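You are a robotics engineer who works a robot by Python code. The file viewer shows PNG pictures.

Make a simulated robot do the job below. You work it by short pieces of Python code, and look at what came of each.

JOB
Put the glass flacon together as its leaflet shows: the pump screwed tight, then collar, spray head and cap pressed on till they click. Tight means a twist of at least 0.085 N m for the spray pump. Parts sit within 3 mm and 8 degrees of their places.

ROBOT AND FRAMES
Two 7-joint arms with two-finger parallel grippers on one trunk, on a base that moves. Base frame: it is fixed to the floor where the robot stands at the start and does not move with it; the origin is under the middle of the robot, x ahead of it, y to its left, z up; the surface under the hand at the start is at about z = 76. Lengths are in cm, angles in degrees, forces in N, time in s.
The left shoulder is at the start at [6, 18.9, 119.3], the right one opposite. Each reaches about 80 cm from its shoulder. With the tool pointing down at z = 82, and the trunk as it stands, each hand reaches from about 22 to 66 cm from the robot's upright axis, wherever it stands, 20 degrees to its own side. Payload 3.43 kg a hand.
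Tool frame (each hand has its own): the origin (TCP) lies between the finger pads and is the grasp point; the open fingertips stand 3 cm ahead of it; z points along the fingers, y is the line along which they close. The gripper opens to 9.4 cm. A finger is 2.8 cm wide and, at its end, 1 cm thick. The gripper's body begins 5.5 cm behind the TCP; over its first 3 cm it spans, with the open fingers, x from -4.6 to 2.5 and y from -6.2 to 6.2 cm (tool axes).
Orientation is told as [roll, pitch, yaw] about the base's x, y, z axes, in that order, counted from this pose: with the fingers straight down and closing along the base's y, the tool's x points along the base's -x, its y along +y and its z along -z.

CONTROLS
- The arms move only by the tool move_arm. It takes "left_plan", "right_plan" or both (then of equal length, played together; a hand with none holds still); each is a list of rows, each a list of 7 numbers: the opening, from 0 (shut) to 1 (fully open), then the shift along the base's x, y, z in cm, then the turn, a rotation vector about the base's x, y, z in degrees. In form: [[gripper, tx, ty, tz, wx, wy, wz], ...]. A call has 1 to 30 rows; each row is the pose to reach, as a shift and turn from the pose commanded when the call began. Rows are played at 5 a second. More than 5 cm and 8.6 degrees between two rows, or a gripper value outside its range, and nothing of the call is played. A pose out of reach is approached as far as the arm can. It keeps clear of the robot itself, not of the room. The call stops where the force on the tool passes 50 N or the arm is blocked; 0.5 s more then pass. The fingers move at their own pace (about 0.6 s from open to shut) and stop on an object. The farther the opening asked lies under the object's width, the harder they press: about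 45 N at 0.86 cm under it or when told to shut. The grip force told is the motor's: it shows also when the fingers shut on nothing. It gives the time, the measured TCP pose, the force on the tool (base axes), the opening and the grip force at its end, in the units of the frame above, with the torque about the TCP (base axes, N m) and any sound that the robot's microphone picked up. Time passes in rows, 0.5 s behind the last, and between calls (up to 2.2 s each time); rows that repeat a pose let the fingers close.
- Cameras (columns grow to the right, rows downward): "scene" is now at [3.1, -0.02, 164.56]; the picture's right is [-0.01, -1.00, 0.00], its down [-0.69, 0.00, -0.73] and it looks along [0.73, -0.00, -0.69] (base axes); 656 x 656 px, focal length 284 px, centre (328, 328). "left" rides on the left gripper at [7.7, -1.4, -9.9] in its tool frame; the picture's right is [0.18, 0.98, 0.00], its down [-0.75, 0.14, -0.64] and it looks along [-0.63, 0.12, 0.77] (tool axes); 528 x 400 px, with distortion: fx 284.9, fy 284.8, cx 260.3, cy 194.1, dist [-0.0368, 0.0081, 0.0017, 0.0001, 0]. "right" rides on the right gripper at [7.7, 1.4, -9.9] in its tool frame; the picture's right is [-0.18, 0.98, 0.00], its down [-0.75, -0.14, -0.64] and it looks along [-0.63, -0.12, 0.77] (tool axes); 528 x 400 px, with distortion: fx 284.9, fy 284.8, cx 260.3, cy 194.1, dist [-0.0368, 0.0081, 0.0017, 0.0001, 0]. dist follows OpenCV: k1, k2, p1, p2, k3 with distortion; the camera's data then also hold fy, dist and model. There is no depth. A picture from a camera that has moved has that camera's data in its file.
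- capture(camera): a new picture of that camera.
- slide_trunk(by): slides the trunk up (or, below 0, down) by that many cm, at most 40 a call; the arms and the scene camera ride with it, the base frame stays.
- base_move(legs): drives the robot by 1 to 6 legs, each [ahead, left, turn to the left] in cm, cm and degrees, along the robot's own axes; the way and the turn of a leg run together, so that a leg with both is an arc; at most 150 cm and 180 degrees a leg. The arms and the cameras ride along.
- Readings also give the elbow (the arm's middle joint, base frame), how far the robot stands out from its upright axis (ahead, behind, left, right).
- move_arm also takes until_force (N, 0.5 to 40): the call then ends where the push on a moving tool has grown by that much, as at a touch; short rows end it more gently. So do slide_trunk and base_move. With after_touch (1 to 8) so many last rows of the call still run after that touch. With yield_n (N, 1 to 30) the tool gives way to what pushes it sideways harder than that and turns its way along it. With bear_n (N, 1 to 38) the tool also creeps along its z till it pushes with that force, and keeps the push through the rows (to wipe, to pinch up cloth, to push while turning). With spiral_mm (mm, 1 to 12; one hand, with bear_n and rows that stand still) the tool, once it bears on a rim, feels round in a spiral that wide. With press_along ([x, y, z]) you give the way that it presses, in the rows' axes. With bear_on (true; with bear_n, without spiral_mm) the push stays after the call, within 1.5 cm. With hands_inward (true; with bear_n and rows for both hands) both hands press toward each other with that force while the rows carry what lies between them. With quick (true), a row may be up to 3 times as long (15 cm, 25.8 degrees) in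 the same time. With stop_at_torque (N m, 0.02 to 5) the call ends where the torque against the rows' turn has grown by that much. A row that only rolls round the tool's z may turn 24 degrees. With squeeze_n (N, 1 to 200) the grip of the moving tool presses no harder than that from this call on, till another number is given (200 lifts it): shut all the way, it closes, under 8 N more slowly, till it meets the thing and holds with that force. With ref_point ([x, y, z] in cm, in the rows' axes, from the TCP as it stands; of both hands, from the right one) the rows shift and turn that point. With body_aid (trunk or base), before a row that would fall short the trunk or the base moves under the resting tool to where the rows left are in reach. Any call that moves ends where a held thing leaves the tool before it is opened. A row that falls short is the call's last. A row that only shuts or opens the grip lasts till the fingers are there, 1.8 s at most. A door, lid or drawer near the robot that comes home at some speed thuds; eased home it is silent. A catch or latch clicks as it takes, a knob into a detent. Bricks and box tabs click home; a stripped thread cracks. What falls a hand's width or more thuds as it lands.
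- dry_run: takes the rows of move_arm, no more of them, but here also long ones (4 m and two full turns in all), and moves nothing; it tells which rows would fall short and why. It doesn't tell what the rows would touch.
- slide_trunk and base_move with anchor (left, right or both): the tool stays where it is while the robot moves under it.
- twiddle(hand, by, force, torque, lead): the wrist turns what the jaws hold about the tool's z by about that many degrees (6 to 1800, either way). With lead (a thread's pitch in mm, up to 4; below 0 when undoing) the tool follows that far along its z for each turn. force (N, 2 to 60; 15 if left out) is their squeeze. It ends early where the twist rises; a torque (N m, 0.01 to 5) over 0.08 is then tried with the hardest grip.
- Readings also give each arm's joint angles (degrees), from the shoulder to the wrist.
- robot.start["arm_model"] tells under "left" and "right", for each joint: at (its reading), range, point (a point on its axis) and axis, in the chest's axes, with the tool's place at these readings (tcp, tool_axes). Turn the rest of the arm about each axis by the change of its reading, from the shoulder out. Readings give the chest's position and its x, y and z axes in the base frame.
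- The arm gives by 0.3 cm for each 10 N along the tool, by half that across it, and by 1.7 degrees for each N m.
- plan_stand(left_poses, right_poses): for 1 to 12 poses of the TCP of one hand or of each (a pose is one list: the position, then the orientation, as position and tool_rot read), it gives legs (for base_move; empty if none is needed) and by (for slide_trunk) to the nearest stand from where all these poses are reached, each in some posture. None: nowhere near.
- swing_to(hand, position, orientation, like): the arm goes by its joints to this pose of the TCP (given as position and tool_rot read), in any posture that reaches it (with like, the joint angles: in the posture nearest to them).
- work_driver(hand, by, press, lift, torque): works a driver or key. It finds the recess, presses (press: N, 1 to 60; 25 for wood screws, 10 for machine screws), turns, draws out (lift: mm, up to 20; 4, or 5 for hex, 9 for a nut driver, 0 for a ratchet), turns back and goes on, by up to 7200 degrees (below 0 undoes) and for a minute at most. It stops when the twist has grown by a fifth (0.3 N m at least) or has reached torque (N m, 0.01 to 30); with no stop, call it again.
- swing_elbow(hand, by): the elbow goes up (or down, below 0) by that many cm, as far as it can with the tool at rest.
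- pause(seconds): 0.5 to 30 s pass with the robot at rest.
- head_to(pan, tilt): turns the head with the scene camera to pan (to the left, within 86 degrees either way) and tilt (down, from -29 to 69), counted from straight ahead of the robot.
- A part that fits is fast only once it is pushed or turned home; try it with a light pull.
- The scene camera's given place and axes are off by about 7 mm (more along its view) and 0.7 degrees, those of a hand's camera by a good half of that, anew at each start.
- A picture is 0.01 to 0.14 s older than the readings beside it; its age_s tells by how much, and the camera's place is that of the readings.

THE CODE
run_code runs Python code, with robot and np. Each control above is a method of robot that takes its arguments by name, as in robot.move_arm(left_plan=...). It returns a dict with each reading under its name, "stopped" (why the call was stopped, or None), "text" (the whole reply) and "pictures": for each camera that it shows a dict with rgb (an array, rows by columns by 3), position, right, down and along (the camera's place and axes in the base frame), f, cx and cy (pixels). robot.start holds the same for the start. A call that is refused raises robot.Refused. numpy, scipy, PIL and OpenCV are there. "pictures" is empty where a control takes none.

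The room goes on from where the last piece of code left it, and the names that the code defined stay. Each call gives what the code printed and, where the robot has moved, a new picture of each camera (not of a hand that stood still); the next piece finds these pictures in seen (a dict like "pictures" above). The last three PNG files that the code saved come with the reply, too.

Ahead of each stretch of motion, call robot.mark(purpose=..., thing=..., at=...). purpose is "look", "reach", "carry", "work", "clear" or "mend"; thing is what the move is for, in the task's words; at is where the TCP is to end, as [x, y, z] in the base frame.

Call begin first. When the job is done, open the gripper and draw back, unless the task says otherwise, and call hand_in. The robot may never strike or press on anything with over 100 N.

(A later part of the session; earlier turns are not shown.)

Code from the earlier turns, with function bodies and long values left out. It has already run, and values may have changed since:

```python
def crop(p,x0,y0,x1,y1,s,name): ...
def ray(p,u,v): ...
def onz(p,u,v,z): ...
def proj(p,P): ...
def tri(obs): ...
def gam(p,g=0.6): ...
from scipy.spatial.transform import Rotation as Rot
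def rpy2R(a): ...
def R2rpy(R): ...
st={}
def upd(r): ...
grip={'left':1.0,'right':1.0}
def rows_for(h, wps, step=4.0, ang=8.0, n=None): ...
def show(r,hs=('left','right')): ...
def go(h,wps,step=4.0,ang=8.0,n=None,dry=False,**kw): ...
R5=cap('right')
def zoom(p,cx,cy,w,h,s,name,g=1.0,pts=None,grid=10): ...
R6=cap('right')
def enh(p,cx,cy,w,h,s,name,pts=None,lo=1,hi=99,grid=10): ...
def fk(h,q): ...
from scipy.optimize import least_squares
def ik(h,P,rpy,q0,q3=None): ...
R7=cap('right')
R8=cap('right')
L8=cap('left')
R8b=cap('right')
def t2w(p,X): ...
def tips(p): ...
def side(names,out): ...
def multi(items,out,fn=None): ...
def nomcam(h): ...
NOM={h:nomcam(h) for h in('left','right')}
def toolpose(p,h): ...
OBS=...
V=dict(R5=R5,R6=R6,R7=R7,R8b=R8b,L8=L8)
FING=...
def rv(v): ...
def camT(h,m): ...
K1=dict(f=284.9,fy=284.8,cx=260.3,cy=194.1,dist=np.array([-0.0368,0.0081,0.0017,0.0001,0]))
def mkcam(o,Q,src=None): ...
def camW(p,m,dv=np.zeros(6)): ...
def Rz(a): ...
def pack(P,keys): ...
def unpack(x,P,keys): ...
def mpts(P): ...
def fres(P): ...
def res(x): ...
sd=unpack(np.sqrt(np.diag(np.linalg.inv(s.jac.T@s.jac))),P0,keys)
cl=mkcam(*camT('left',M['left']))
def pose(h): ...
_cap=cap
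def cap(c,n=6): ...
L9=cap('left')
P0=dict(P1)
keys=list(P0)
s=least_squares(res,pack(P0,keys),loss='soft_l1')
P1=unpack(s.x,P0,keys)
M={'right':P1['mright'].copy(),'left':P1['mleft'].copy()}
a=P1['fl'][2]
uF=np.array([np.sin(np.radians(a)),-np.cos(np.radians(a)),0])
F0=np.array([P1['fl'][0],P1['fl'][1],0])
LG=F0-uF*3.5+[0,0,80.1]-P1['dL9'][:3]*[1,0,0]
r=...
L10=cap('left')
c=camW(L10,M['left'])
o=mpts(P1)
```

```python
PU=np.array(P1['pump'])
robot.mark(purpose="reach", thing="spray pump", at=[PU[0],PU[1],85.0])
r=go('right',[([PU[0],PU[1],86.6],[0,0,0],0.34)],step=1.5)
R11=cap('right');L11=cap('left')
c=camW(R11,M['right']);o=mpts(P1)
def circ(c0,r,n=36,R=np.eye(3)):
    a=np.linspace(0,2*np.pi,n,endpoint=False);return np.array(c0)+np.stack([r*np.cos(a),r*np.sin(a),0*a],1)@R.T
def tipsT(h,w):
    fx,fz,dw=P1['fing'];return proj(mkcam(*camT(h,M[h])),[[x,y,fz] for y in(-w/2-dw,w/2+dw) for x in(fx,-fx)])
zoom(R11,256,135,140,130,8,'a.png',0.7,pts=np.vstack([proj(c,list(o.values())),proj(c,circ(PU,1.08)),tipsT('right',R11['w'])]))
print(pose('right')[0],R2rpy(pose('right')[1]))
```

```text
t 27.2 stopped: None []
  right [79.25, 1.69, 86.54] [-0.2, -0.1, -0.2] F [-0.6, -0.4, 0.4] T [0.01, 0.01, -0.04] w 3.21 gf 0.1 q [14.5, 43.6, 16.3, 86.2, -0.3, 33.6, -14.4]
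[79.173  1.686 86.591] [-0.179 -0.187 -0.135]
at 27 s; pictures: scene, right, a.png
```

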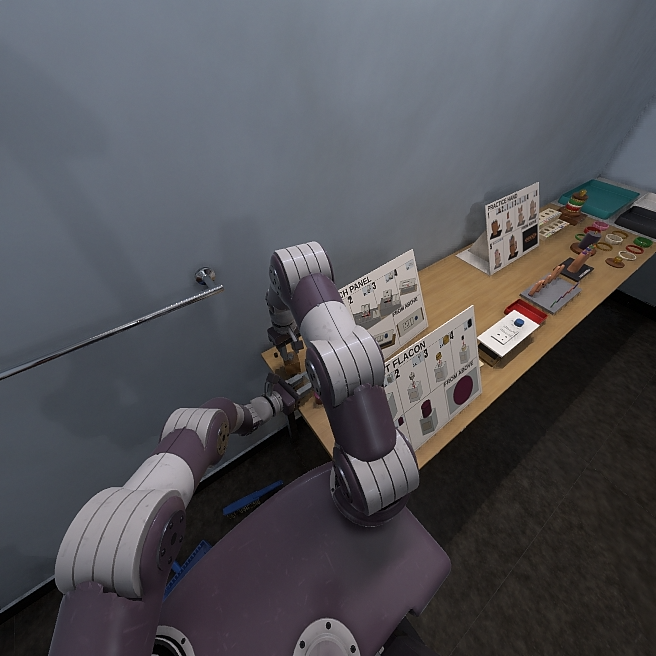

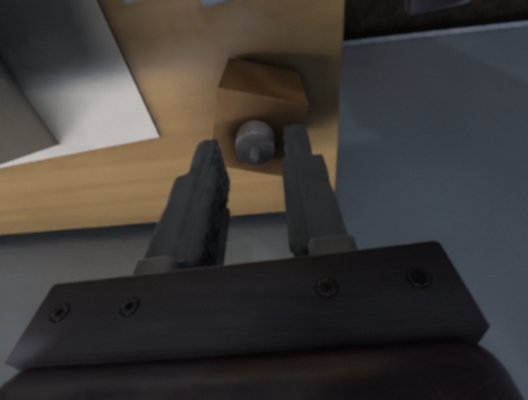

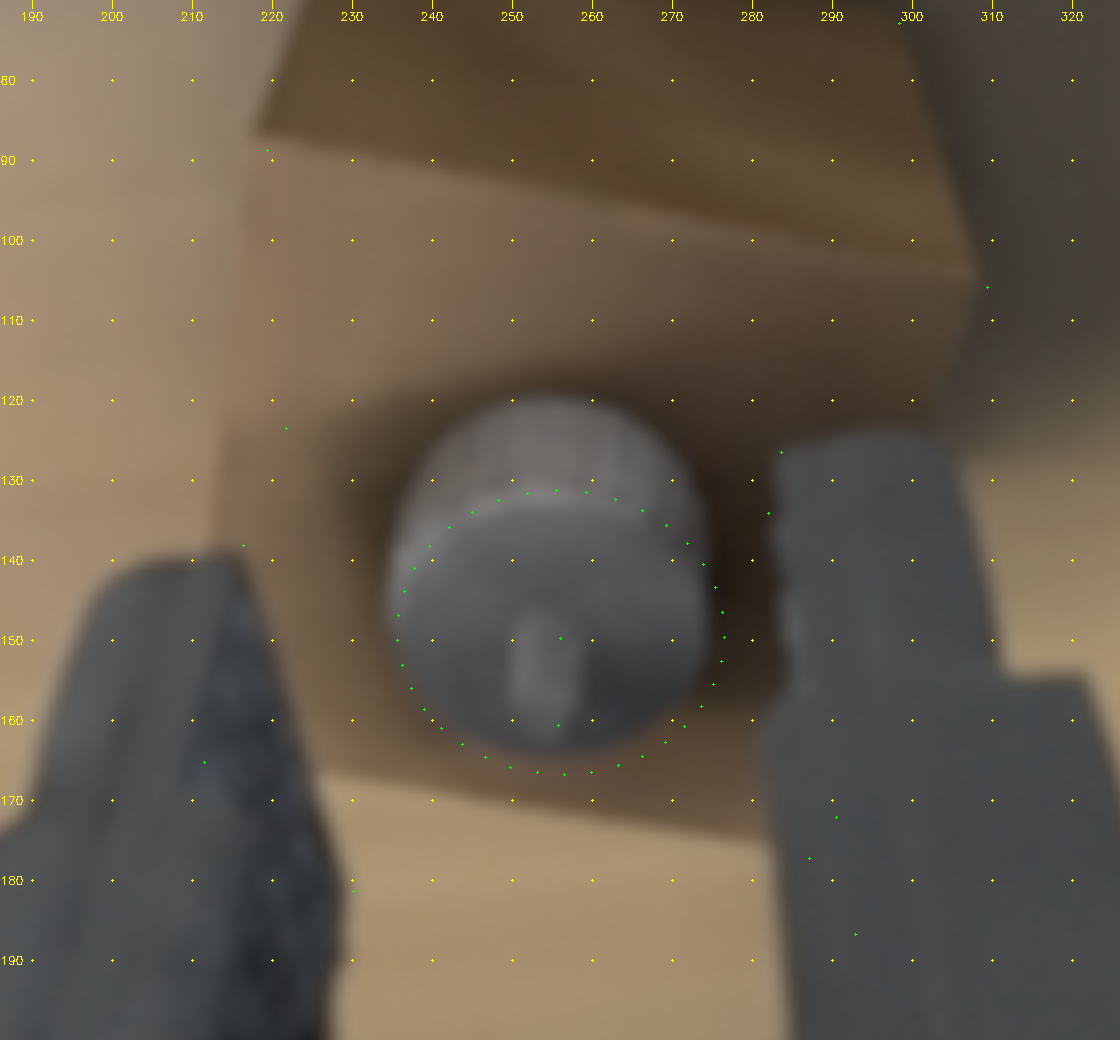

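```python
from scipy.ndimage import map_coordinates,gaussian_filter1d
def seg(a,b,n=14,m=.12):
    s=np.linspace(m,1-m,n)[:,None];a=np.array(a);b=np.array(b);return a+(b-a)*s,np.repeat([(b-a)/np.linalg.norm(b-a)],n,0)
def arc(c0,r,n=32,R=np.eye(3)):
    a=np.linspace(0,2*np.pi,n,endpoint=False);return circ(c0,r,n,R),np.stack([-np.sin(a),np.cos(a),0*a],1)@R.T
def sil(c0,c1,r,cam,n=6,m=.2):
    c0=np.array(c0,float);c1=np.array(c1,float);ax=(c1-c0)/np.linalg.norm(c1-c0);d=cam-c0;d=d-ax*(d@ax);D=np.linalg.norm(d);d/=D;e=np.cross(ax,d)
    k=min(r/D,.99);out=[seg(c0+r*(k*d+s*np.sqrt(1-k*k)*e),c1+r*(k*d+s*np.sqrt(1-k*k)*e),n,m) for s in(1,-1)]
    return np.vstack([o[0] for o in out]),np.vstack([o[1] for o in out])
def cylc(x,y,z0,z1,r,cam,bot=True):
    L=[arc([x,y,z1],r),sil([x,y,z0],[x,y,z1],r,cam)]
    if bot:L.append(arc([x,y,z0],r))
    return L
def curves(P,cam,held=False):
    o=mpts(P);zt=P['zt'][0];L=[seg(o[a],o[b]) for a,b in['ab','ac','bd','cd','aA','bB','cC','dD']]
    rr=P['rad']
    L+=cylc(*P['pump'][:2],P['blk'][4],P['pump'][2],rr[0],cam,False)+[sil(o['pump'],o['stem'],rr[1],cam,4,.3)]
    L+=cylc(*P['cap'][:2],zt,P['cap'][2],rr[2],cam)+cylc(*P['col'][:2],zt,P['col'][2],rr[3],cam)+cylc(*P['head'][:2],zt,P['head'][2],rr[4],cam)
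    pl=np.array(P['pl']);Q=Rz(P['ang'][0]);L+=[seg(pl,pl+Q@[0,-12,0],20,.05)]
    tb=np.array([*P['tb'],zt]);Q=Rz(P['ang'][1]);L+=[seg(tb,tb+Q@[-45,0,0],50,.02),seg(tb,tb+Q@[0,-25,0],24,.03)]
    if held:o=mpts(dict(P,fl=np.r_[P['fl2'],P['fl'][3:]]))
    L+=[seg(o[a],o[b],8,.15) for a,b in[('fb','fc'),('fc','fd'),('fd','fa')]]
    return np.vstack([l[0] for l in L]),np.vstack([l[1] for l in L])
def occl_grip(X,c,w,mg=.2):
    o=c['position'];T=np.linspace(.02,1,160)[None,:,None];Y=((o+(X[:,None]-o)*T)-c['tp'])@c['tR']
    ay=abs(Y[...,1])
    f=(abs(Y[...,0])<1.35+mg)&(ay>w/2-mg)&(ay<w/2+np.where(Y[...,2]>.6,1.05,1.5)+mg)&(Y[...,2]<3+mg)&(Y[...,2]>-6)
    b=(abs(Y[...,0])<2.7)&(ay<6.2)&(Y[...,2]<-5.2)&(Y[...,2]>-12)
    return (f|b).any(1)
def occl_world(X,c,P):
    o=c['position'];d=o-X;d/=np.linalg.norm(d,axis=1)[:,None];T=np.linspace(.15,16,160)[None,:,None];Y=X[:,None]+d[:,None]*T
    mg=np.clip((T[...,0]-2.5)*.1,-.02,.12)
    b=P['blk'];Z=(Y-[b[0],b[1],0])@Rz(b[2]);m=(abs(Z[...,0])<b[3]+mg)&(abs(Z[...,1])<b[3]+mg)&(Z[...,2]<b[4]+mg)
    for k,r in(('pump',0),('cap',2),('col',3),('head',4)):
        m|=(np.hypot(Y[...,0]-P[k][0],Y[...,1]-P[k][1])<P['rad'][r]+mg)&(Y[...,2]<P[k][2]+mg)
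    m|=(np.hypot(Y[...,0]-P['pump'][0],Y[...,1]-P['pump'][1])<P['rad'][1]+mg)&(Y[...,2]<P['stem'][0])
    return m.any(1)
def findedge(c,X,T,rng=3.,thr=2.5):
    u=proj(c,X);t=proj(c,X+.01*T)-u;t/=np.linalg.norm(t,axis=1)[:,None];n=np.stack([-t[:,1],t[:,0]],1)
    s=np.arange(-rng-2,rng+2.01,.2);prof=0
    for k in(-1,0,1):
        q=u[:,None]+n[:,None]*s[None,:,None]+k*.8*t[:,None]
        prof=prof+np.stack([map_coordinates(c['f32'][...,i],[q[...,1],q[...,0]],order=1,mode='nearest') for i in range(3)],-1)/3
    g=np.linalg.norm(gaussian_filter1d(prof,3.5,axis=1,order=1),axis=2)*5
    gw=g*np.exp(-.5*(s/(rng*1.2))**2);loc=np.zeros_like(g,bool);loc[:,1:-1]=(g[:,1:-1]>g[:,:-2])&(g[:,1:-1]>=g[:,2:]);gw=gw*loc*(abs(s)<=rng)
    i=gw.argmax(1);I=np.arange(len(u));ok=(gw[I,i]>thr)&(u[:,0]>5)&(u[:,0]<522)&(u[:,1]>5)&(u[:,1]<394)&((X-c['position'])@c['along']>3)
    i=np.clip(i,1,len(s)-2);a,b,d=g[I,i-1],g[I,i],g[I,i+1];off=s[i]+.2*np.clip(.5*(a-d)/(a-2*b+d-1e-9),-1,1)
    return u+n*off[:,None],n,ok
V.update(R8=R8,R11=R11,L11=L11)
P2=dict(P1,rad=np.array([1.05,.2,1.6,1.15,.62]),col=np.array([58.6,-.2,77.5]),ang=np.array([-3.,-4.6]),tb=np.array([90.3,7.]),fl2=P1['fl'][:3].copy())
for v in V:P2.setdefault('d'+v,np.zeros(6))
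P2['dR11']=np.array([.1,.07,0,0,0,0])
cs={v:camW(V[v],M[V[v]['h']],P2['d'+v]) for v in V}
q=tri([(cs['L11'],432,195),(cs['L9'],410.5,158),(cs['L8'],375.5,135),(cs['R7'],15,15)]);print(q);P2['col']=q[0]
P2['tb']=onz(cs['R6'],430.5,127.5,76)[:2];a=onz(cs['R6'],10,104,76);P2['ang'][1]=np.degrees(np.arctan2(P2['tb'][1]-a[1],P2['tb'][0]-a[0]))
a=onz(cs['R8b'],0,156,76.1)-P2['pl'];P2['ang'][0]=np.degrees(np.arctan2(a[0],-a[1]));print(P2['tb'],P2['ang'])
HELD={'R11','L11'}
FING.append(('right',3.21,[(216,138.5),(229.8,182),(282.7,126.5),(290,172)],[1,1,1,0]))
def fitall(P,rngs=(3,2,1.5),views=None):
    keys=list(P)
    for rng in rngs:
        E={}
        for v in V:
            c=camW(V[v],P['m'+V[v]['h']],P['d'+v]);X,T=curves(P,c['position'],v in HELD)
            q,n,ok=findedge(c,X,T,rng);ok&=~occl_grip(X,c,V[v]['w'])&~occl_world(X,c,P);E[v]=(q[ok],n[ok],ok)
        def f(x):
            Q=unpack(x,P,keys);e=[np.array(fres(Q))];o=mpts(Q)
            for v,(q,n,ok) in E.items():
                c=camW(V[v],Q['m'+V[v]['h']],Q['d'+v]);X,_=curves(Q,c['position'],v in HELD)
                d=((proj(c,X[ok])-q)*n).sum(1);e.append(np.sign(d)*np.sqrt(np.log1p((d/.5)**2))*.7)
                t,R=toolpose(V[v],V[v]['h']);pr=np.r_[.3*(V[v]['tp']-t),.3*Rot.from_matrix(V[v]['tR']@R.T).as_rotvec(degrees=True)]
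                e.append((Q['d'+v]-pr)/np.array([.05]*3+[.08]*3))
                if v in OBS:ob=OBS[v];e.append((proj(c,[o[k] for k in ob])-np.array(list(ob.values()))).ravel()/1.0)
            return np.concatenate(e)
        s=least_squares(f,pack(P,keys),max_nfev=6);P=unpack(s.x,P,keys)
    sd=unpack(np.sqrt(np.diag(np.linalg.pinv(s.jac.T@s.jac))),P,keys)
    return P,sd,E
import time;t0=time.time()
P2,sd,E=fitall(P2);print(time.time()-t0)
for k in P2:print(k,P2[k],sd[k])
M={'right':P2['mright'].copy(),'left':P2['mleft'].copy()}
cs={v:camW(V[v],M[V[v]['h']],P2['d'+v]) for v in V}
for v,n in(('L11','a.png'),('R11','b.png'),('R7','c.png')):
    X,_=curves(P2,cs[v]['position'],v in HELD);zoom(V[v],240,125,480,250,3,n,.7,pts=proj(cs[v],X[E[v][2]]),grid=0)
print('pump - tcp',P2['pump']-cs['R11']['tp'],R2rpy(cs['R11']['tR']))
```

```text
(array([58.895, -0.316, 77.672]), [array([-0.7, -0.1]), array([-0.3,  0. ]), array([-0.6, -0.3]), array([-1.8, -1.3])])
[90.958  6.836] [ 1.063 -4.205]
23.755722999572754
mright [-0.139  0.338  0.393  0.15   0.517  0.142] [0.032 0.025 0.052 0.065 0.075 0.108]
mleft [ 0.015 -0.21  -0.199  0.054 -0.166 -0.135] [0.033 0.031 0.048 0.116 0.082 0.065]
zt [75.817] [0.059]
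blk [ 79.122   1.663 -21.849   2.381  81.61 ] [0.027 0.03  0.137 0.007 0.048]
pump [79.125  1.655 82.971] [0.027 0.03  0.046]
stem [84.004] [0.071]
fl [70.037 -0.027  4.611  1.609  2.465 81.996] [0.026 0.047 0.272 0.008 0.018 0.053]
neck [83.099] [0.063]
cap [64.136  1.899 79.821] [0.036 0.046 0.053]
head [86.578  3.164 77.125] [0.044 0.034 0.059]
pl [80.58  -6.382 76.146] [0.047 0.088 0.081]
fing [1.354 3.01  0.055] [0.01  0.029 0.013]
dR5 [ 0.041  0.008 -0.035  0.016  0.009  0.036] [0.031 0.035 0.036 0.068 0.063 0.052]
dR6 [-0.034  0.006 -0.03  -0.011  0.057  0.06 ] [0.028 0.033 0.031 0.073 0.065 0.055]
dR7 [-0.075  0.002  0.088  0.017  0.058 -0.04 ] [0.023 0.025 0.026 0.066 0.059 0.051]
dR8b [ 0.027 -0.113 -0.042  0.027  0.032 -0.09 ] [0.027 0.028 0.031 0.065 0.064 0.054]
dL8 [-0.03  -0.022  0.04   0.056  0.057  0.007] [0.026 0.03  0.028 0.065 0.053 0.056]
dL9 [-0.045  0.058  0.068 -0.044  0.01   0.041] [0.024 0.027 0.028 0.064 0.051 0.055]
rad [1.035 0.188 1.57  1.062 0.627] [0.005 0.006 0.007 0.008 0.006]
col [58.629 -0.587 77.504] [0.052 0.058 0.058]
ang [ 0.167 -3.964] [0.156 0.114]
tb [90.883  6.802] [0.054 0.038]
fl2 [70.039 -0.088  4.374] [0.027 0.064 0.46 ]
dR8 [-0.021  0.034 -0.018  0.062 -0.034 -0.002] [0.027 0.028 0.032 0.066 0.064 0.055]
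dR11 [ 0.046 -0.013 -0.017 -0.01   0.032  0.034] [0.026 0.027 0.03  0.066 0.067 0.059]
dL11 [ 0.004 -0.07  -0.025 -0.022 -0.036 -0.03 ] [0.026 0.028 0.028 0.066 0.054 0.057]
pump - tcp [-0.074 -0.017 -3.616] [-0.182 -0.184 -0.078]
at 27 s; pictures: a.png, b.png, c.png
```

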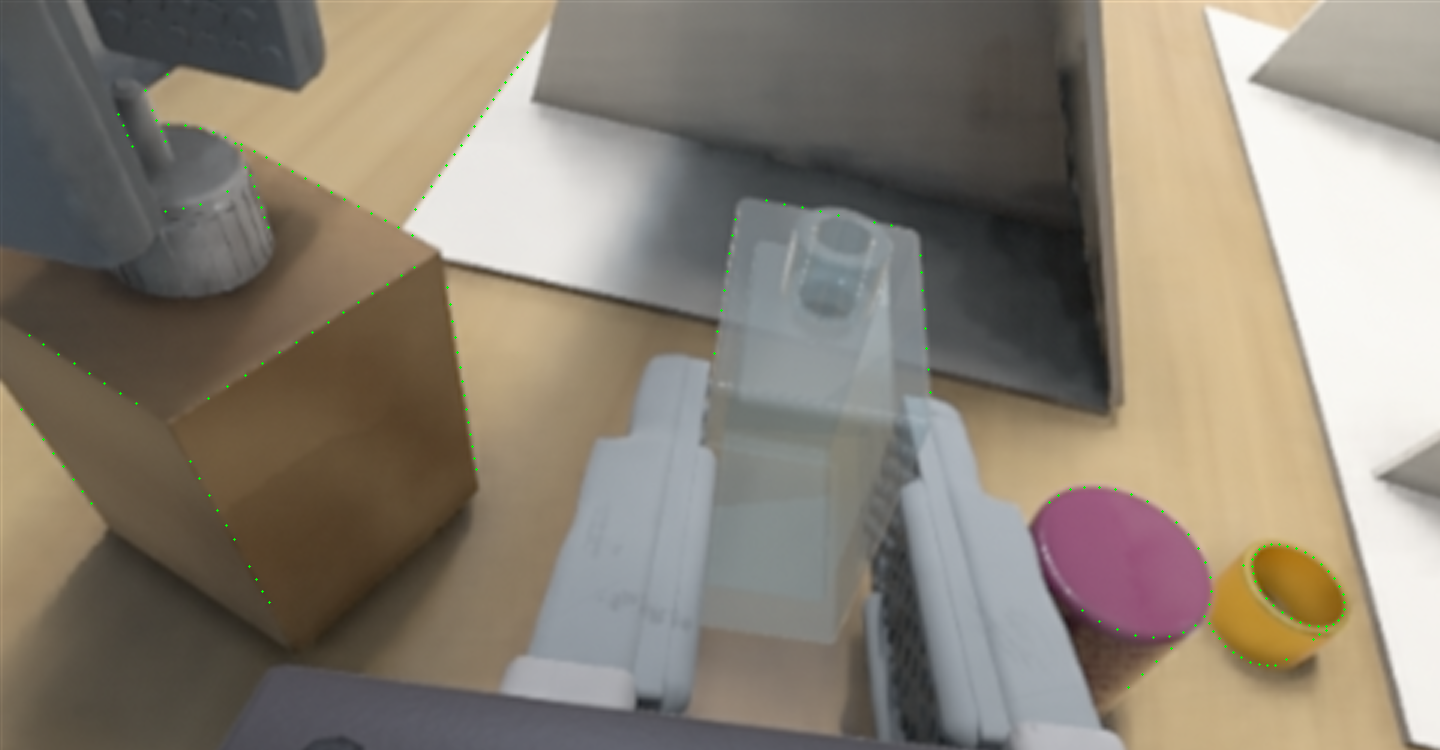

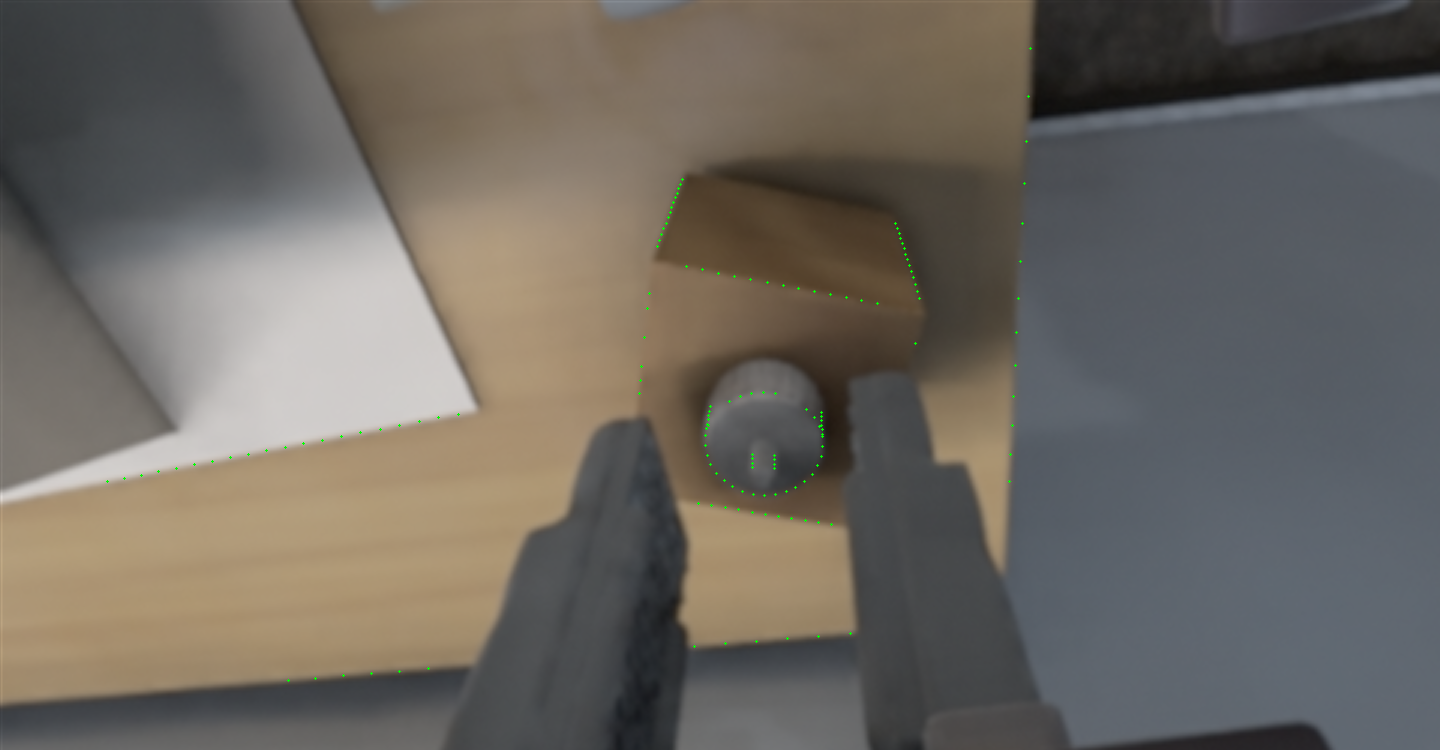

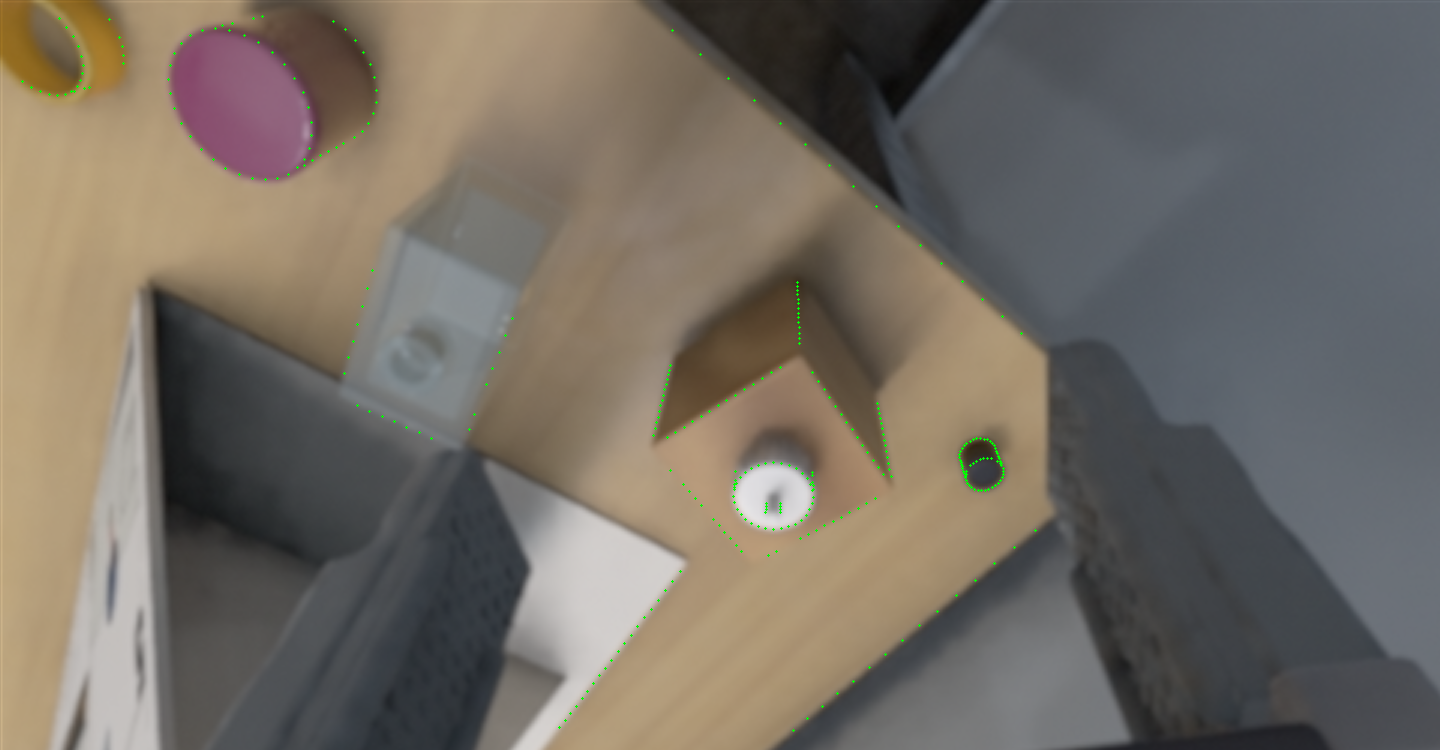

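```python
def plane(c,a,b):
    o,d1=ray(c,*a);_,d2=ray(c,*b);n=np.cross(d1,d2);n/=np.linalg.norm(n);return n,n@o
pls=[plane(cs['L9'],(359,113),(346,0)),plane(cs['R7'],(50,94),(55,268)),plane(cs['R5'],(178,188),(218,266))]
for z in(76,85,90.5,94,98):
    A=np.array([n[:2] for n,_ in pls]);b=np.array([d-n[2]*z for n,d in pls]);print(z,np.linalg.lstsq(A,b,rcond=None)[0])
def rel(h,rows,**kw):
    r=upd(robot.move_arm(**{h+'_plan':[[float(x) for x in row] for row in rows]},**kw));grip[h]=rows[-1][0];show(r);return r
robot.mark(purpose="reach", thing="spray pump", at=[79.12,1.66,84.95])
d=np.array([-.07,-.02,-1.65,.18,.18,0])
r=rel('right',[[.34,*(d*.5)],[.34,*d],[0,*d],[0,*d]],squeeze_n=20)
R12=cap('right');L12=cap('left')
multi([(R12,254,150,100,100,7),(L12,60,60,120,120,6)],'a.png')
```

```text
76 [61.457 -5.995]
85 [66.778 -7.662]
90.5 [70.03  -8.681]
94 [72.099 -9.329]
98 [ 74.465 -10.07 ]
t 29.1 stopped: None []
  left [69.82, 3.45, 80.13] [-0.5, 75.1, 94.1] F [-0.6, 0.3, -0.9] T [0.0, -0.02, 0.01] w 3.17 gf 26.6 q [-40.9, 66.8, 41.0, 50.1, -50.7, -60.1, -162.7]
  right [79.17, 1.66, 84.94] [0.2, 0.3, -0.2] F [0.0, 0.5, 0.8] T [0.0, -0.01, -0.03] w 1.96 gf 17.4 q [14.6, 45.8, 16.8, 84.9, 0.1, 32.6, -15.1]
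at 29 s; pictures: scene, right, a.png
```

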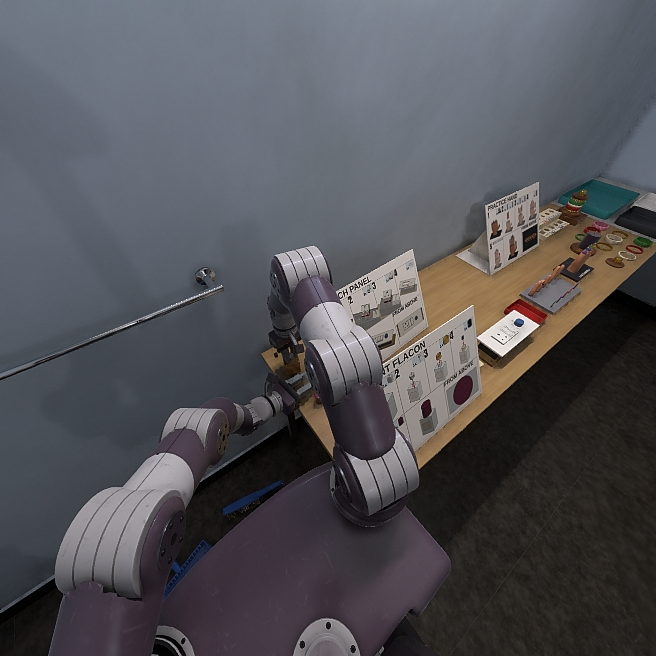

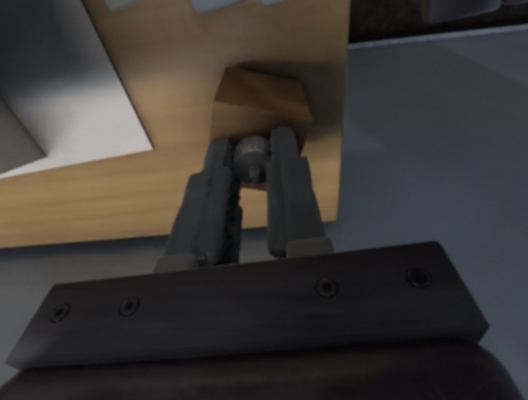

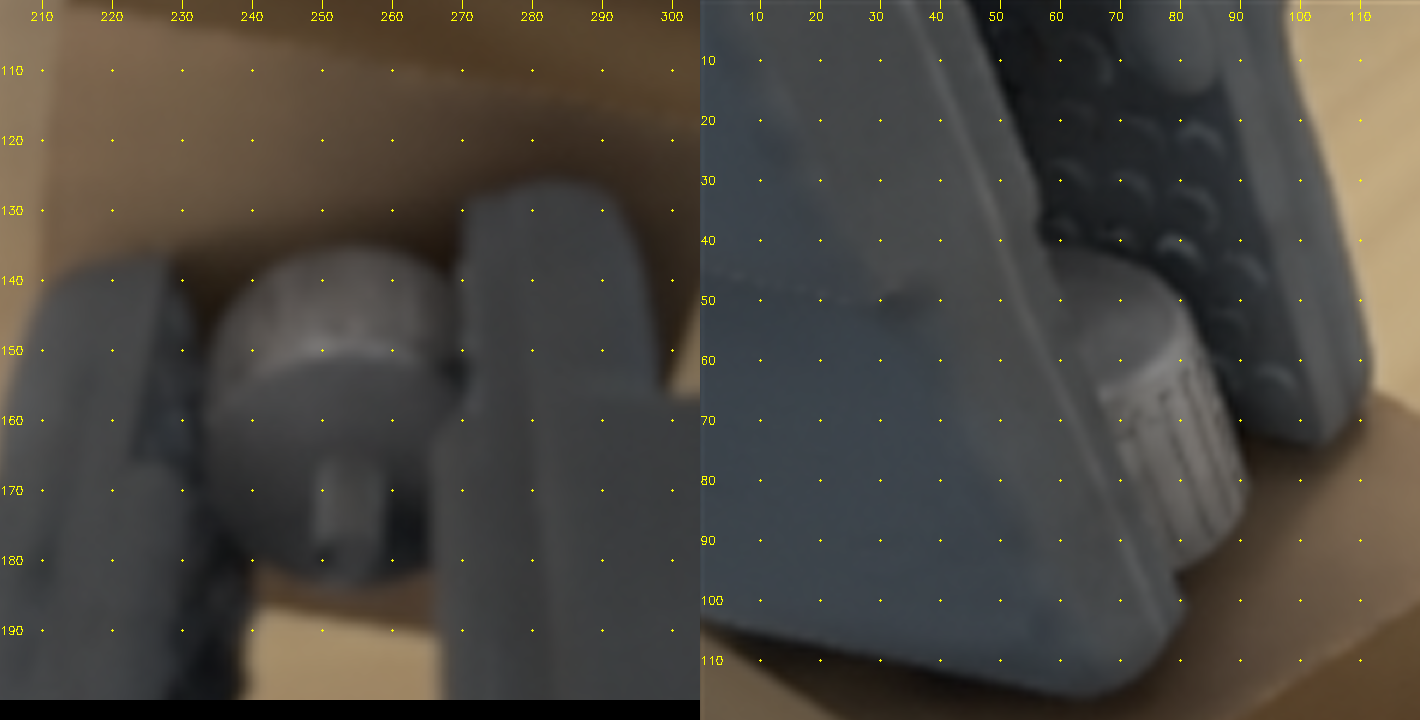

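```python
NK=np.array([P2['fl2'][0],P2['fl2'][1],P2['neck'][0]])
p,R=pose('right');print(p,R2rpy(R))
robot.mark(purpose="carry", thing="spray pump", at=[NK[0],NK[1],86.0])
r=go('right',[(p+[0,0,1],None,None),(p+[0,0,6.3],None,None),(p+[-1.2,-.2,7.6],None,None),(p+[-3,-.6,8.0],None,None),([NK[0]+.8,NK[1]+.15,92.9],[0,0,0],None),([NK[0],NK[1],92.9],[0,0,0],None)],step=2)
R13=cap('right');L13=cap('left')
multi([(R13,254,130,110,140,6),(L13,280,70,110,140,6)],'a.png')
print(pose('right')[0],R2rpy(pose('right')[1]))
```

```text
[79.144  1.68  84.869] [ 0.174  0.214 -0.072]
t 31.7 stopped: None []
  right [70.08, -0.27, 93.06] [0.1, 0.0, 0.0] F [-0.2, 0.0, -0.6] T [-0.01, 0.0, 0.01] w 1.96 gf 16.7 q [21.3, 22.8, 20.3, 106.1, 0.4, 30.7, -22.0]
[70.025 -0.223 93.013] [ 0.247 -0.05  -0.017]
at 32 s; pictures: scene, right, a.png
```

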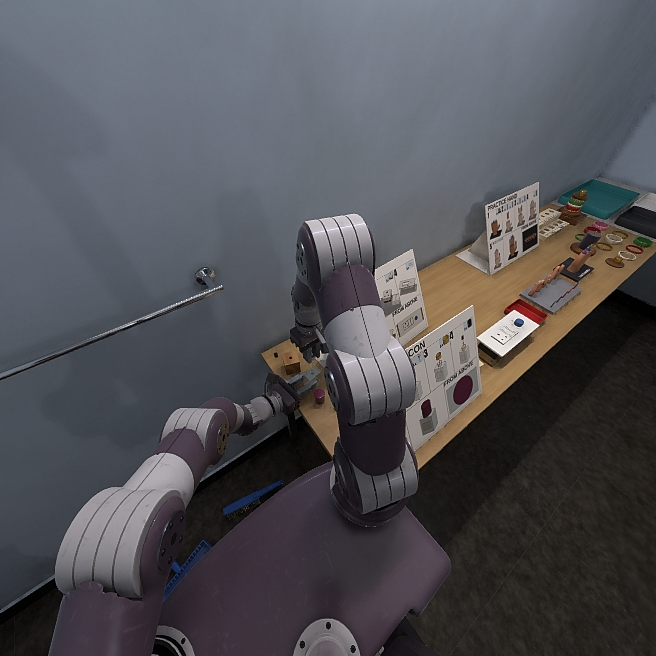

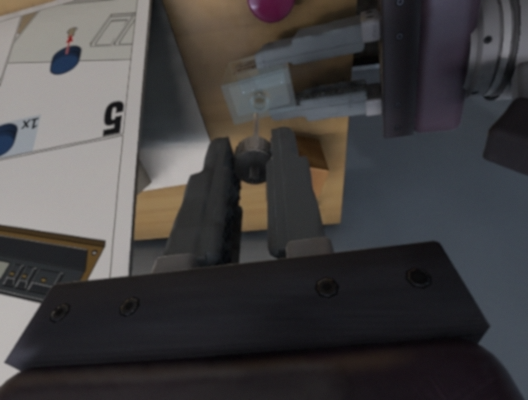

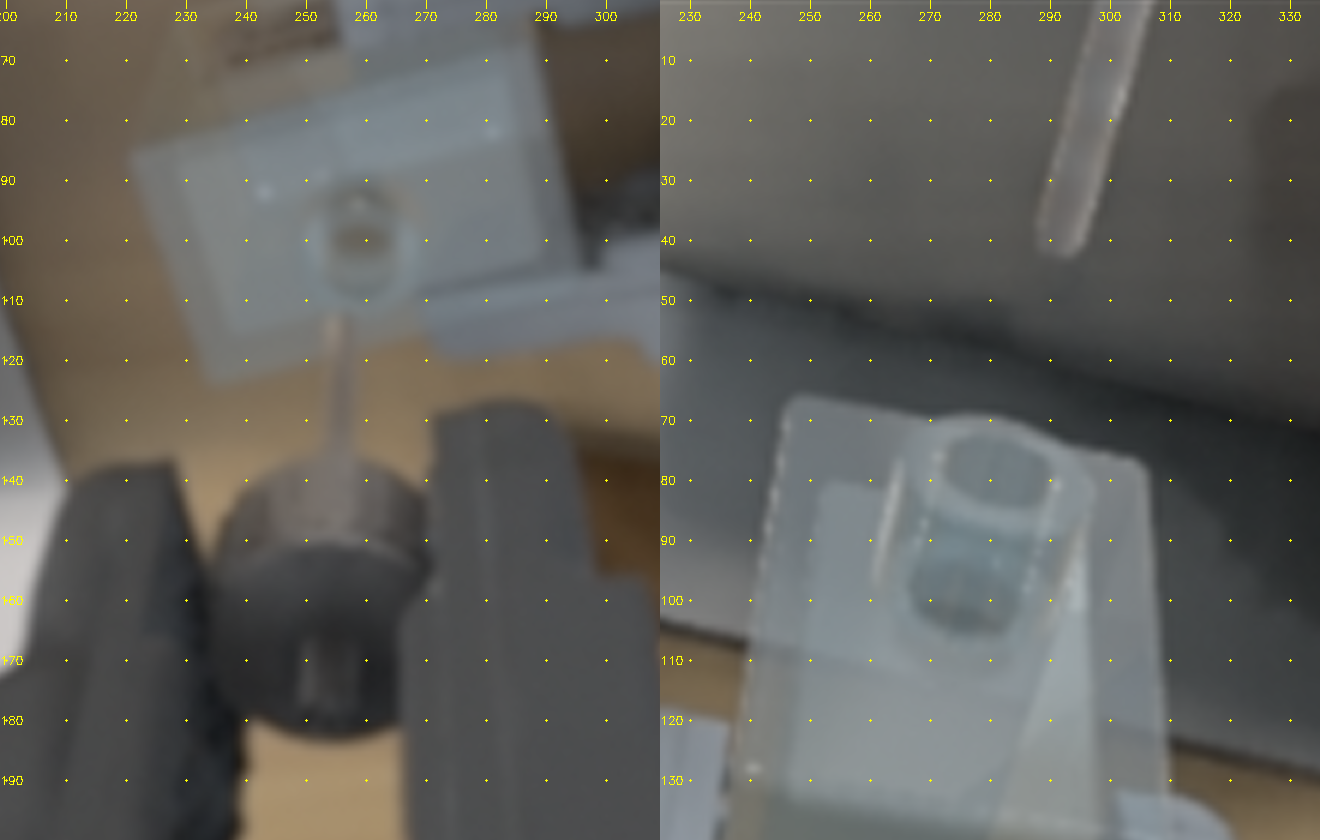

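```python
cR=camW(R13,M['right']);cL=dict(cs['L11'],f32=L13['f32'],rgb=L13['rgb'])
tip=tri([(cL,291.5,40.5),(cR,255,113.5)]);nk=tri([(cL,281,78.8),(cR,259,104.5)])
print(tip,nk,tri([(cL,246,65.5),(cR,234,124.3)]),tri([(cL,306.3,77),(cR,220,85)]))
print('tcp',cR['tp'],'tip in tool',(tip[0]-cR['tp'])@cR['tR'])
def fitcurve(cams,fun,x0,sig,rngs=(3,2,1.5),mask=None,thr=2.):
    x=np.array(x0,float)
    for rng in rngs:
        E=[]
        for c in cams:
            X,T=fun(x,c);q,n,ok=findedge(c,X,T,rng,thr)
            if mask is not None: ok&=mask(X,c)
            E.append((q[ok],n[ok],ok))
        def f(y):
            return np.concatenate([((proj(c,fun(y,c)[0][ok])-q)*n).sum(1)/.4 for c,(q,n,ok) in zip(cams,E)]+[(y-x0)/sig])
        s=least_squares(f,x,loss='cauchy');x=s.x
    return x,[proj(c,fun(x,c)[0][e[2]]) for c,e in zip(cams,E)],np.sqrt(np.mean(s.fun**2))*.4
def cat(L): return np.vstack([l[0] for l in L]),np.vstack([l[1] for l in L])
def parc(c0,r,cam,near=True,half=70,n=15):
    d=cam-np.array(c0);a0=np.arctan2(d[1],d[0])+(0 if near else np.pi);a=a0+np.radians(np.linspace(-half,half,n))
    return np.array(c0)+np.stack([r*np.cos(a),r*np.sin(a),0*a],1),np.stack([-np.sin(a),np.cos(a),0*a],1)
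def pumpT(x,c):
    o=c['position'];return cat([parc([x[0],x[1],x[2]],1.0,o,False,45),parc([x[0],x[1],x[2]+1.33],1.0,o,True,60),sil([x[0],x[1],x[2]],[x[0],x[1],x[2]-1],.19,o,4,.3)])
for Rk in(R12,R13):
    cT=mkcam(*camT('right',M['right']),Rk)
    x,pp,e=fitcurve([cT],pumpT,[0,0,1.95],np.array([.3,.3,.02]));print(x,e)
zoom(R13,254,150,100,100,9,'a.png',.7,pts=pp[0])
print('left cam housing',[onz(cR,484,158,z) for z in (88,90,92)])
print('leaflet edge',[ (lambda o,d:o+d*(y-o[1])/d[1])(*ray(cR,131,275)) for y in(-6.5,-7,-7.5)])
pls=[plane(cR,(152,0),(131,275)),plane(cs['L9'],(359,113),(352,0)),plane(cs['R7'],(50,94),(55,268))]
for z in(76,85,90.5,94,98):
    A=np.array([n[:2] for n,_ in pls]);b=np.array([d-n[2]*z for n,d in pls]);print(z,np.linalg.lstsq(A,b,rcond=None)[0])
```

```text
(array([70.001, -0.253, 84.768]), [array([0.4, 0.4]), array([-0. ,  0.3])]) (array([70.047,  0.003, 83.186]), [array([-0.1, -0.1]), array([ 0., -0.])]) (array([71.776, -2.321, 81.994]), [array([0.8, 0.7]), array([-0. ,  0.7])]) (array([68.59 , -2.548, 82.046]), [array([0.4, 0.4]), array([-0.1,  0.5])])
tcp [70.011 -0.212 93.002] tip in tool [ 0.02  -0.084  8.233]
[ 0.028 -0.031  1.945] 0.591685760307246
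[ 0.014 -0.021  1.956] 0.495854199404467
left cam housing [array([73.916, 13.211, 88.   ]), array([72.335, 11.6  , 90.   ]), array([70.755,  9.99 , 92.   ])]
leaflet edge [array([72.379, -6.5  , 94.728]), array([72.997, -7.   , 94.244]), array([73.615, -7.5  , 93.759])]
76 [61.466 -6.359]
85 [66.403 -6.24 ]
90.5 [69.419 -6.167]
94 [71.339 -6.121]
98 [73.533 -6.068]
at 32 s; pictures: a.png
```

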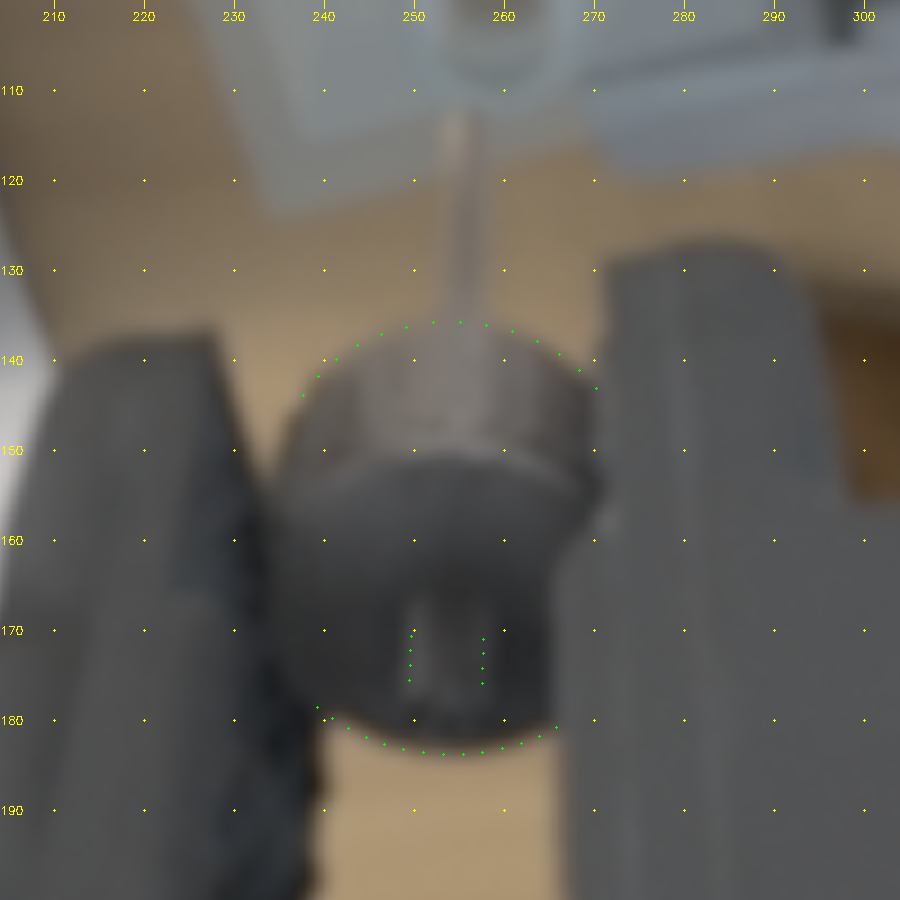

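```python
dL=-uF*3.0;dR=dL+np.array([.04,.23,-.7])
S=[.08,.25,.5,.75,.92,1.0]
robot.mark(purpose="carry", thing="glass flacon and spray pump, clear of the other leaflet", at=list(pose('right')[0]+dR))
r=upd(robot.move_arm(left_plan=[[0,*map(float,dL*s),0,0,0] for s in S],right_plan=[[0,*map(float,dR*s),0,0,0] for s in S]));show(r)
R14=cap('right');L14=cap('left')
def localize(p,P=None,skip=('pump',),extra=None):
    P=P or P2;h=p['h'];x=np.zeros(6);t,R=toolpose(p,h);pr=np.r_[.3*(p['tp']-t),.3*Rot.from_matrix(p['tR']@R.T).as_rotvec(degrees=True)];x=pr.copy()
    for rng in(3,2,1.5):
        c=camW(p,M[h],x);X,T=curves(P,c['position']);X,T=X[:-24],T[:-24]
        q,n,ok=findedge(c,X,T,rng);ok&=~occl_grip(X,c,p['w'])&~occl_world(X,c,P)
        for k in skip: ok&=np.hypot(*(X[:,:2]-P[k][:2]).T)>1.7
        s=least_squares(lambda y:np.r_[((proj(camW(p,M[h],y),X[ok])-q[ok])*n[ok]).sum(1)/.6,(y-pr)/np.array([.05]*3+[.08]*3)],x,loss='cauchy');x=s.x
    print('loc',h,ok.sum(),x)
    return camW(p,M[h],x)
cR=localize(R14);cL=localize(L14);print(cR['tp'],R2rpy(cR['tR']),cL['tp'],R2rpy(cL['tR']))
multi([(R14,254,130,110,140,6),(L14,280,70,110,140,6)],'a.png')
```

```text
t 33.2 stopped: None []
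  left [69.37, 6.38, 80.14] [-0.8, 75.5, 94.0] F [-0.4, -1.7, 2.8] T [-0.01, 0.0, 0.07] w 3.17 gf 26.4 q [-37.9, 63.4, 44.9, 53.7, -52.1, -63.6, -165.6]
  right [69.87, 2.99, 92.23] [0.2, 0.0, 0.0] F [-0.2, 0.1, 0.3] T [0.0, 0.02, 0.01] w 1.96 gf 17.1 q [16.5, 21.7, 21.8, 108.4, 0.4, 28.0, -17.2]
loc right 67 [-0.054 -0.001  0.036 -0.085 -0.022  0.084]
loc left 187 [-0.081  0.037 -0.063  0.     0.035  0.046]
[69.742  3.01  92.315] [ 0.217 -0.064  0.006] [69.398  6.521 80.114] [-0.674 75.316 93.972]
at 33 s; pictures: scene, right, left, a.png
```

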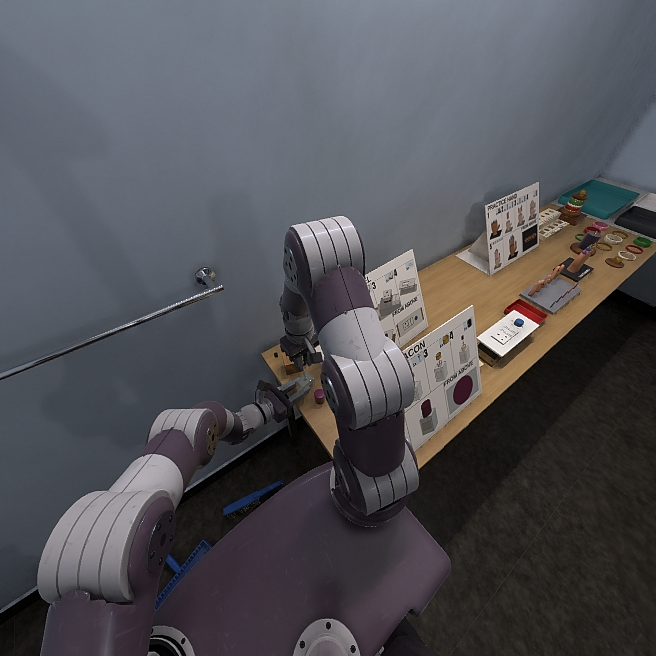

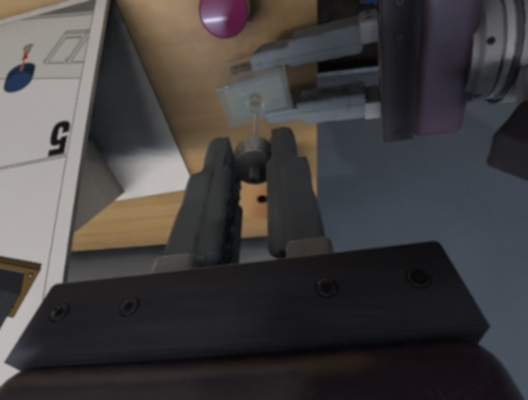

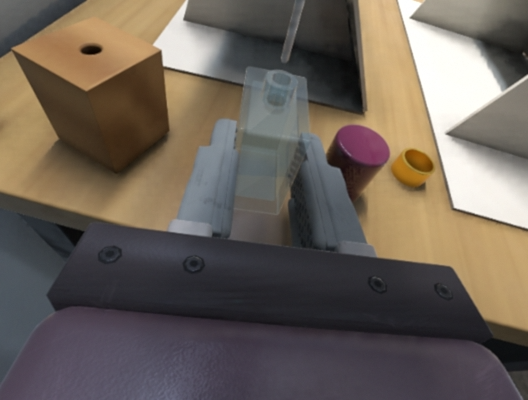

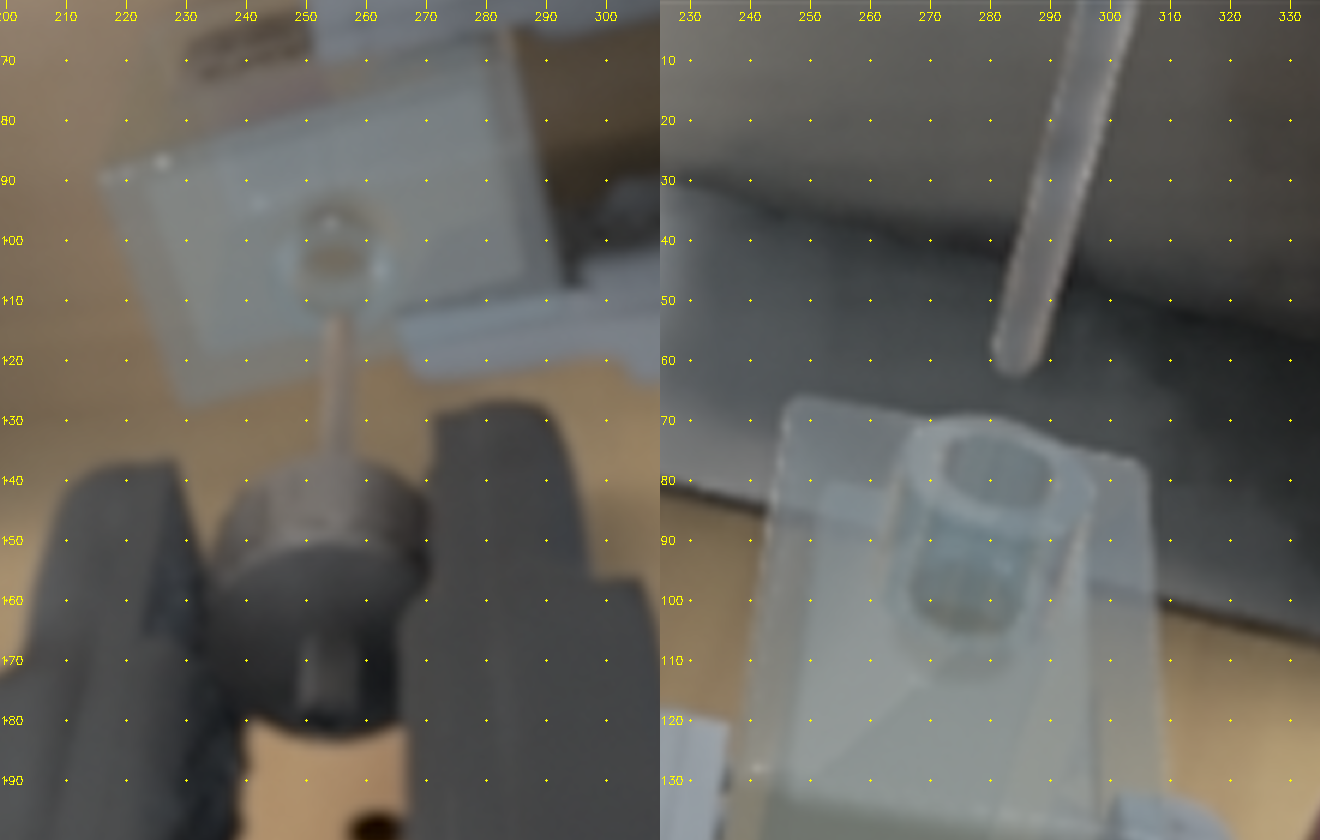

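```python
tip=tri([(cL,284,60.3),(cR,255,113.5)]);nk=tri([(cL,281,78.8),(cR,254.7,107.5)])
print(tip,nk,tri([(cL,246,65.5),(cR,229,128.5)]),tri([(cL,306.3,77),(cR,214.5,88.5)]))
cL14=cL
# flacon in the left tool frame
c0=cs['L11'];FT=(np.array([70.043,-0.04,83.14])-c0['tp'])@c0['tR'];FR=c0['tR'].T@Rz(4.4)
NK=cL['tp']+cL['tR']@FT;print('neck via left hand',NK,(cL['tR']@FR)[:,2])
NK=(NK+nk[0])/2
d=NK-cR['tp'];print(d,tip[0]-NK)
assert np.hypot(*(tip[0]-NK)[:2])<.2
dz=NK[2]+3.3+.45-cR['tp'][2]
Rt=rpy2R([0,0,55]);w=Rot.from_matrix(Rt@cR['tR'].T).as_rotvec(degrees=True)
robot.mark(purpose="carry", thing="spray pump", at=[NK[0],NK[1],86.0])
rows=[[0,d[0]*min(1,2*s),d[1]*min(1,2*s),dz*s,*(w*s)] for s in np.linspace(0,1,9)[1:]]
r=rel('right',rows,until_force=4)
R15=cap('right');L15=cap('left')
cR=localize(R15);cL=localize(L15);print(cR['tp'],R2rpy(cR['tR']),cL['tp'],R2rpy(cL['tR']))
multi([(R15,254,135,130,140,6),(L15,280,70,110,140,6)],'a.png')
```

```text
(array([69.76 ,  2.951, 83.985]), [array([0.2, 0.2]), array([-0. ,  0.1])]) (array([69.688,  2.932, 83.123]), [array([-0., -0.]), array([ 0., -0.])]) (array([71.46 ,  0.552, 81.931]), [array([0.4, 0.4]), array([-0. ,  0.4])]) (array([68.257,  0.359, 82.007]), [array([0., 0.]), array([-0.,  0.])])
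neck via left hand [69.691  2.958 83.121] [-0.     0.005  1.   ]
[-0.052 -0.065 -9.193] [0.07  0.006 0.863]
t 35.8 stopped: None []
  left [69.37, 6.4, 80.15] [-0.5, 75.2, 94.2] F [1.1, 0.1, 0.6] T [-0.02, 0.01, 0.0] w 3.17 gf 26.0 q [-37.9, 63.3, 44.9, 53.7, -52.1, -63.6, -165.6]
  right [69.75, 2.96, 86.76] [0.1, -0.3, 54.6] F [-0.6, 1.6, 0.6] T [0.02, 0.04, -0.03] w 1.96 gf 17.0 q [16.7, 28.4, 26.1, 105.4, 0.8, 20.0, -72.5]
loc right 129 [ 0.011 -0.078  0.047 -0.002 -0.031 -0.032]
loc left 188 [-0.092  0.041 -0.071 -0.027 -0.006  0.056]
[69.741  2.883 86.799] [ 0.046 -0.343 54.658] [69.391  6.546 80.118] [-0.573 75.275 94.052]
at 36 s; pictures: scene, right, a.png
```

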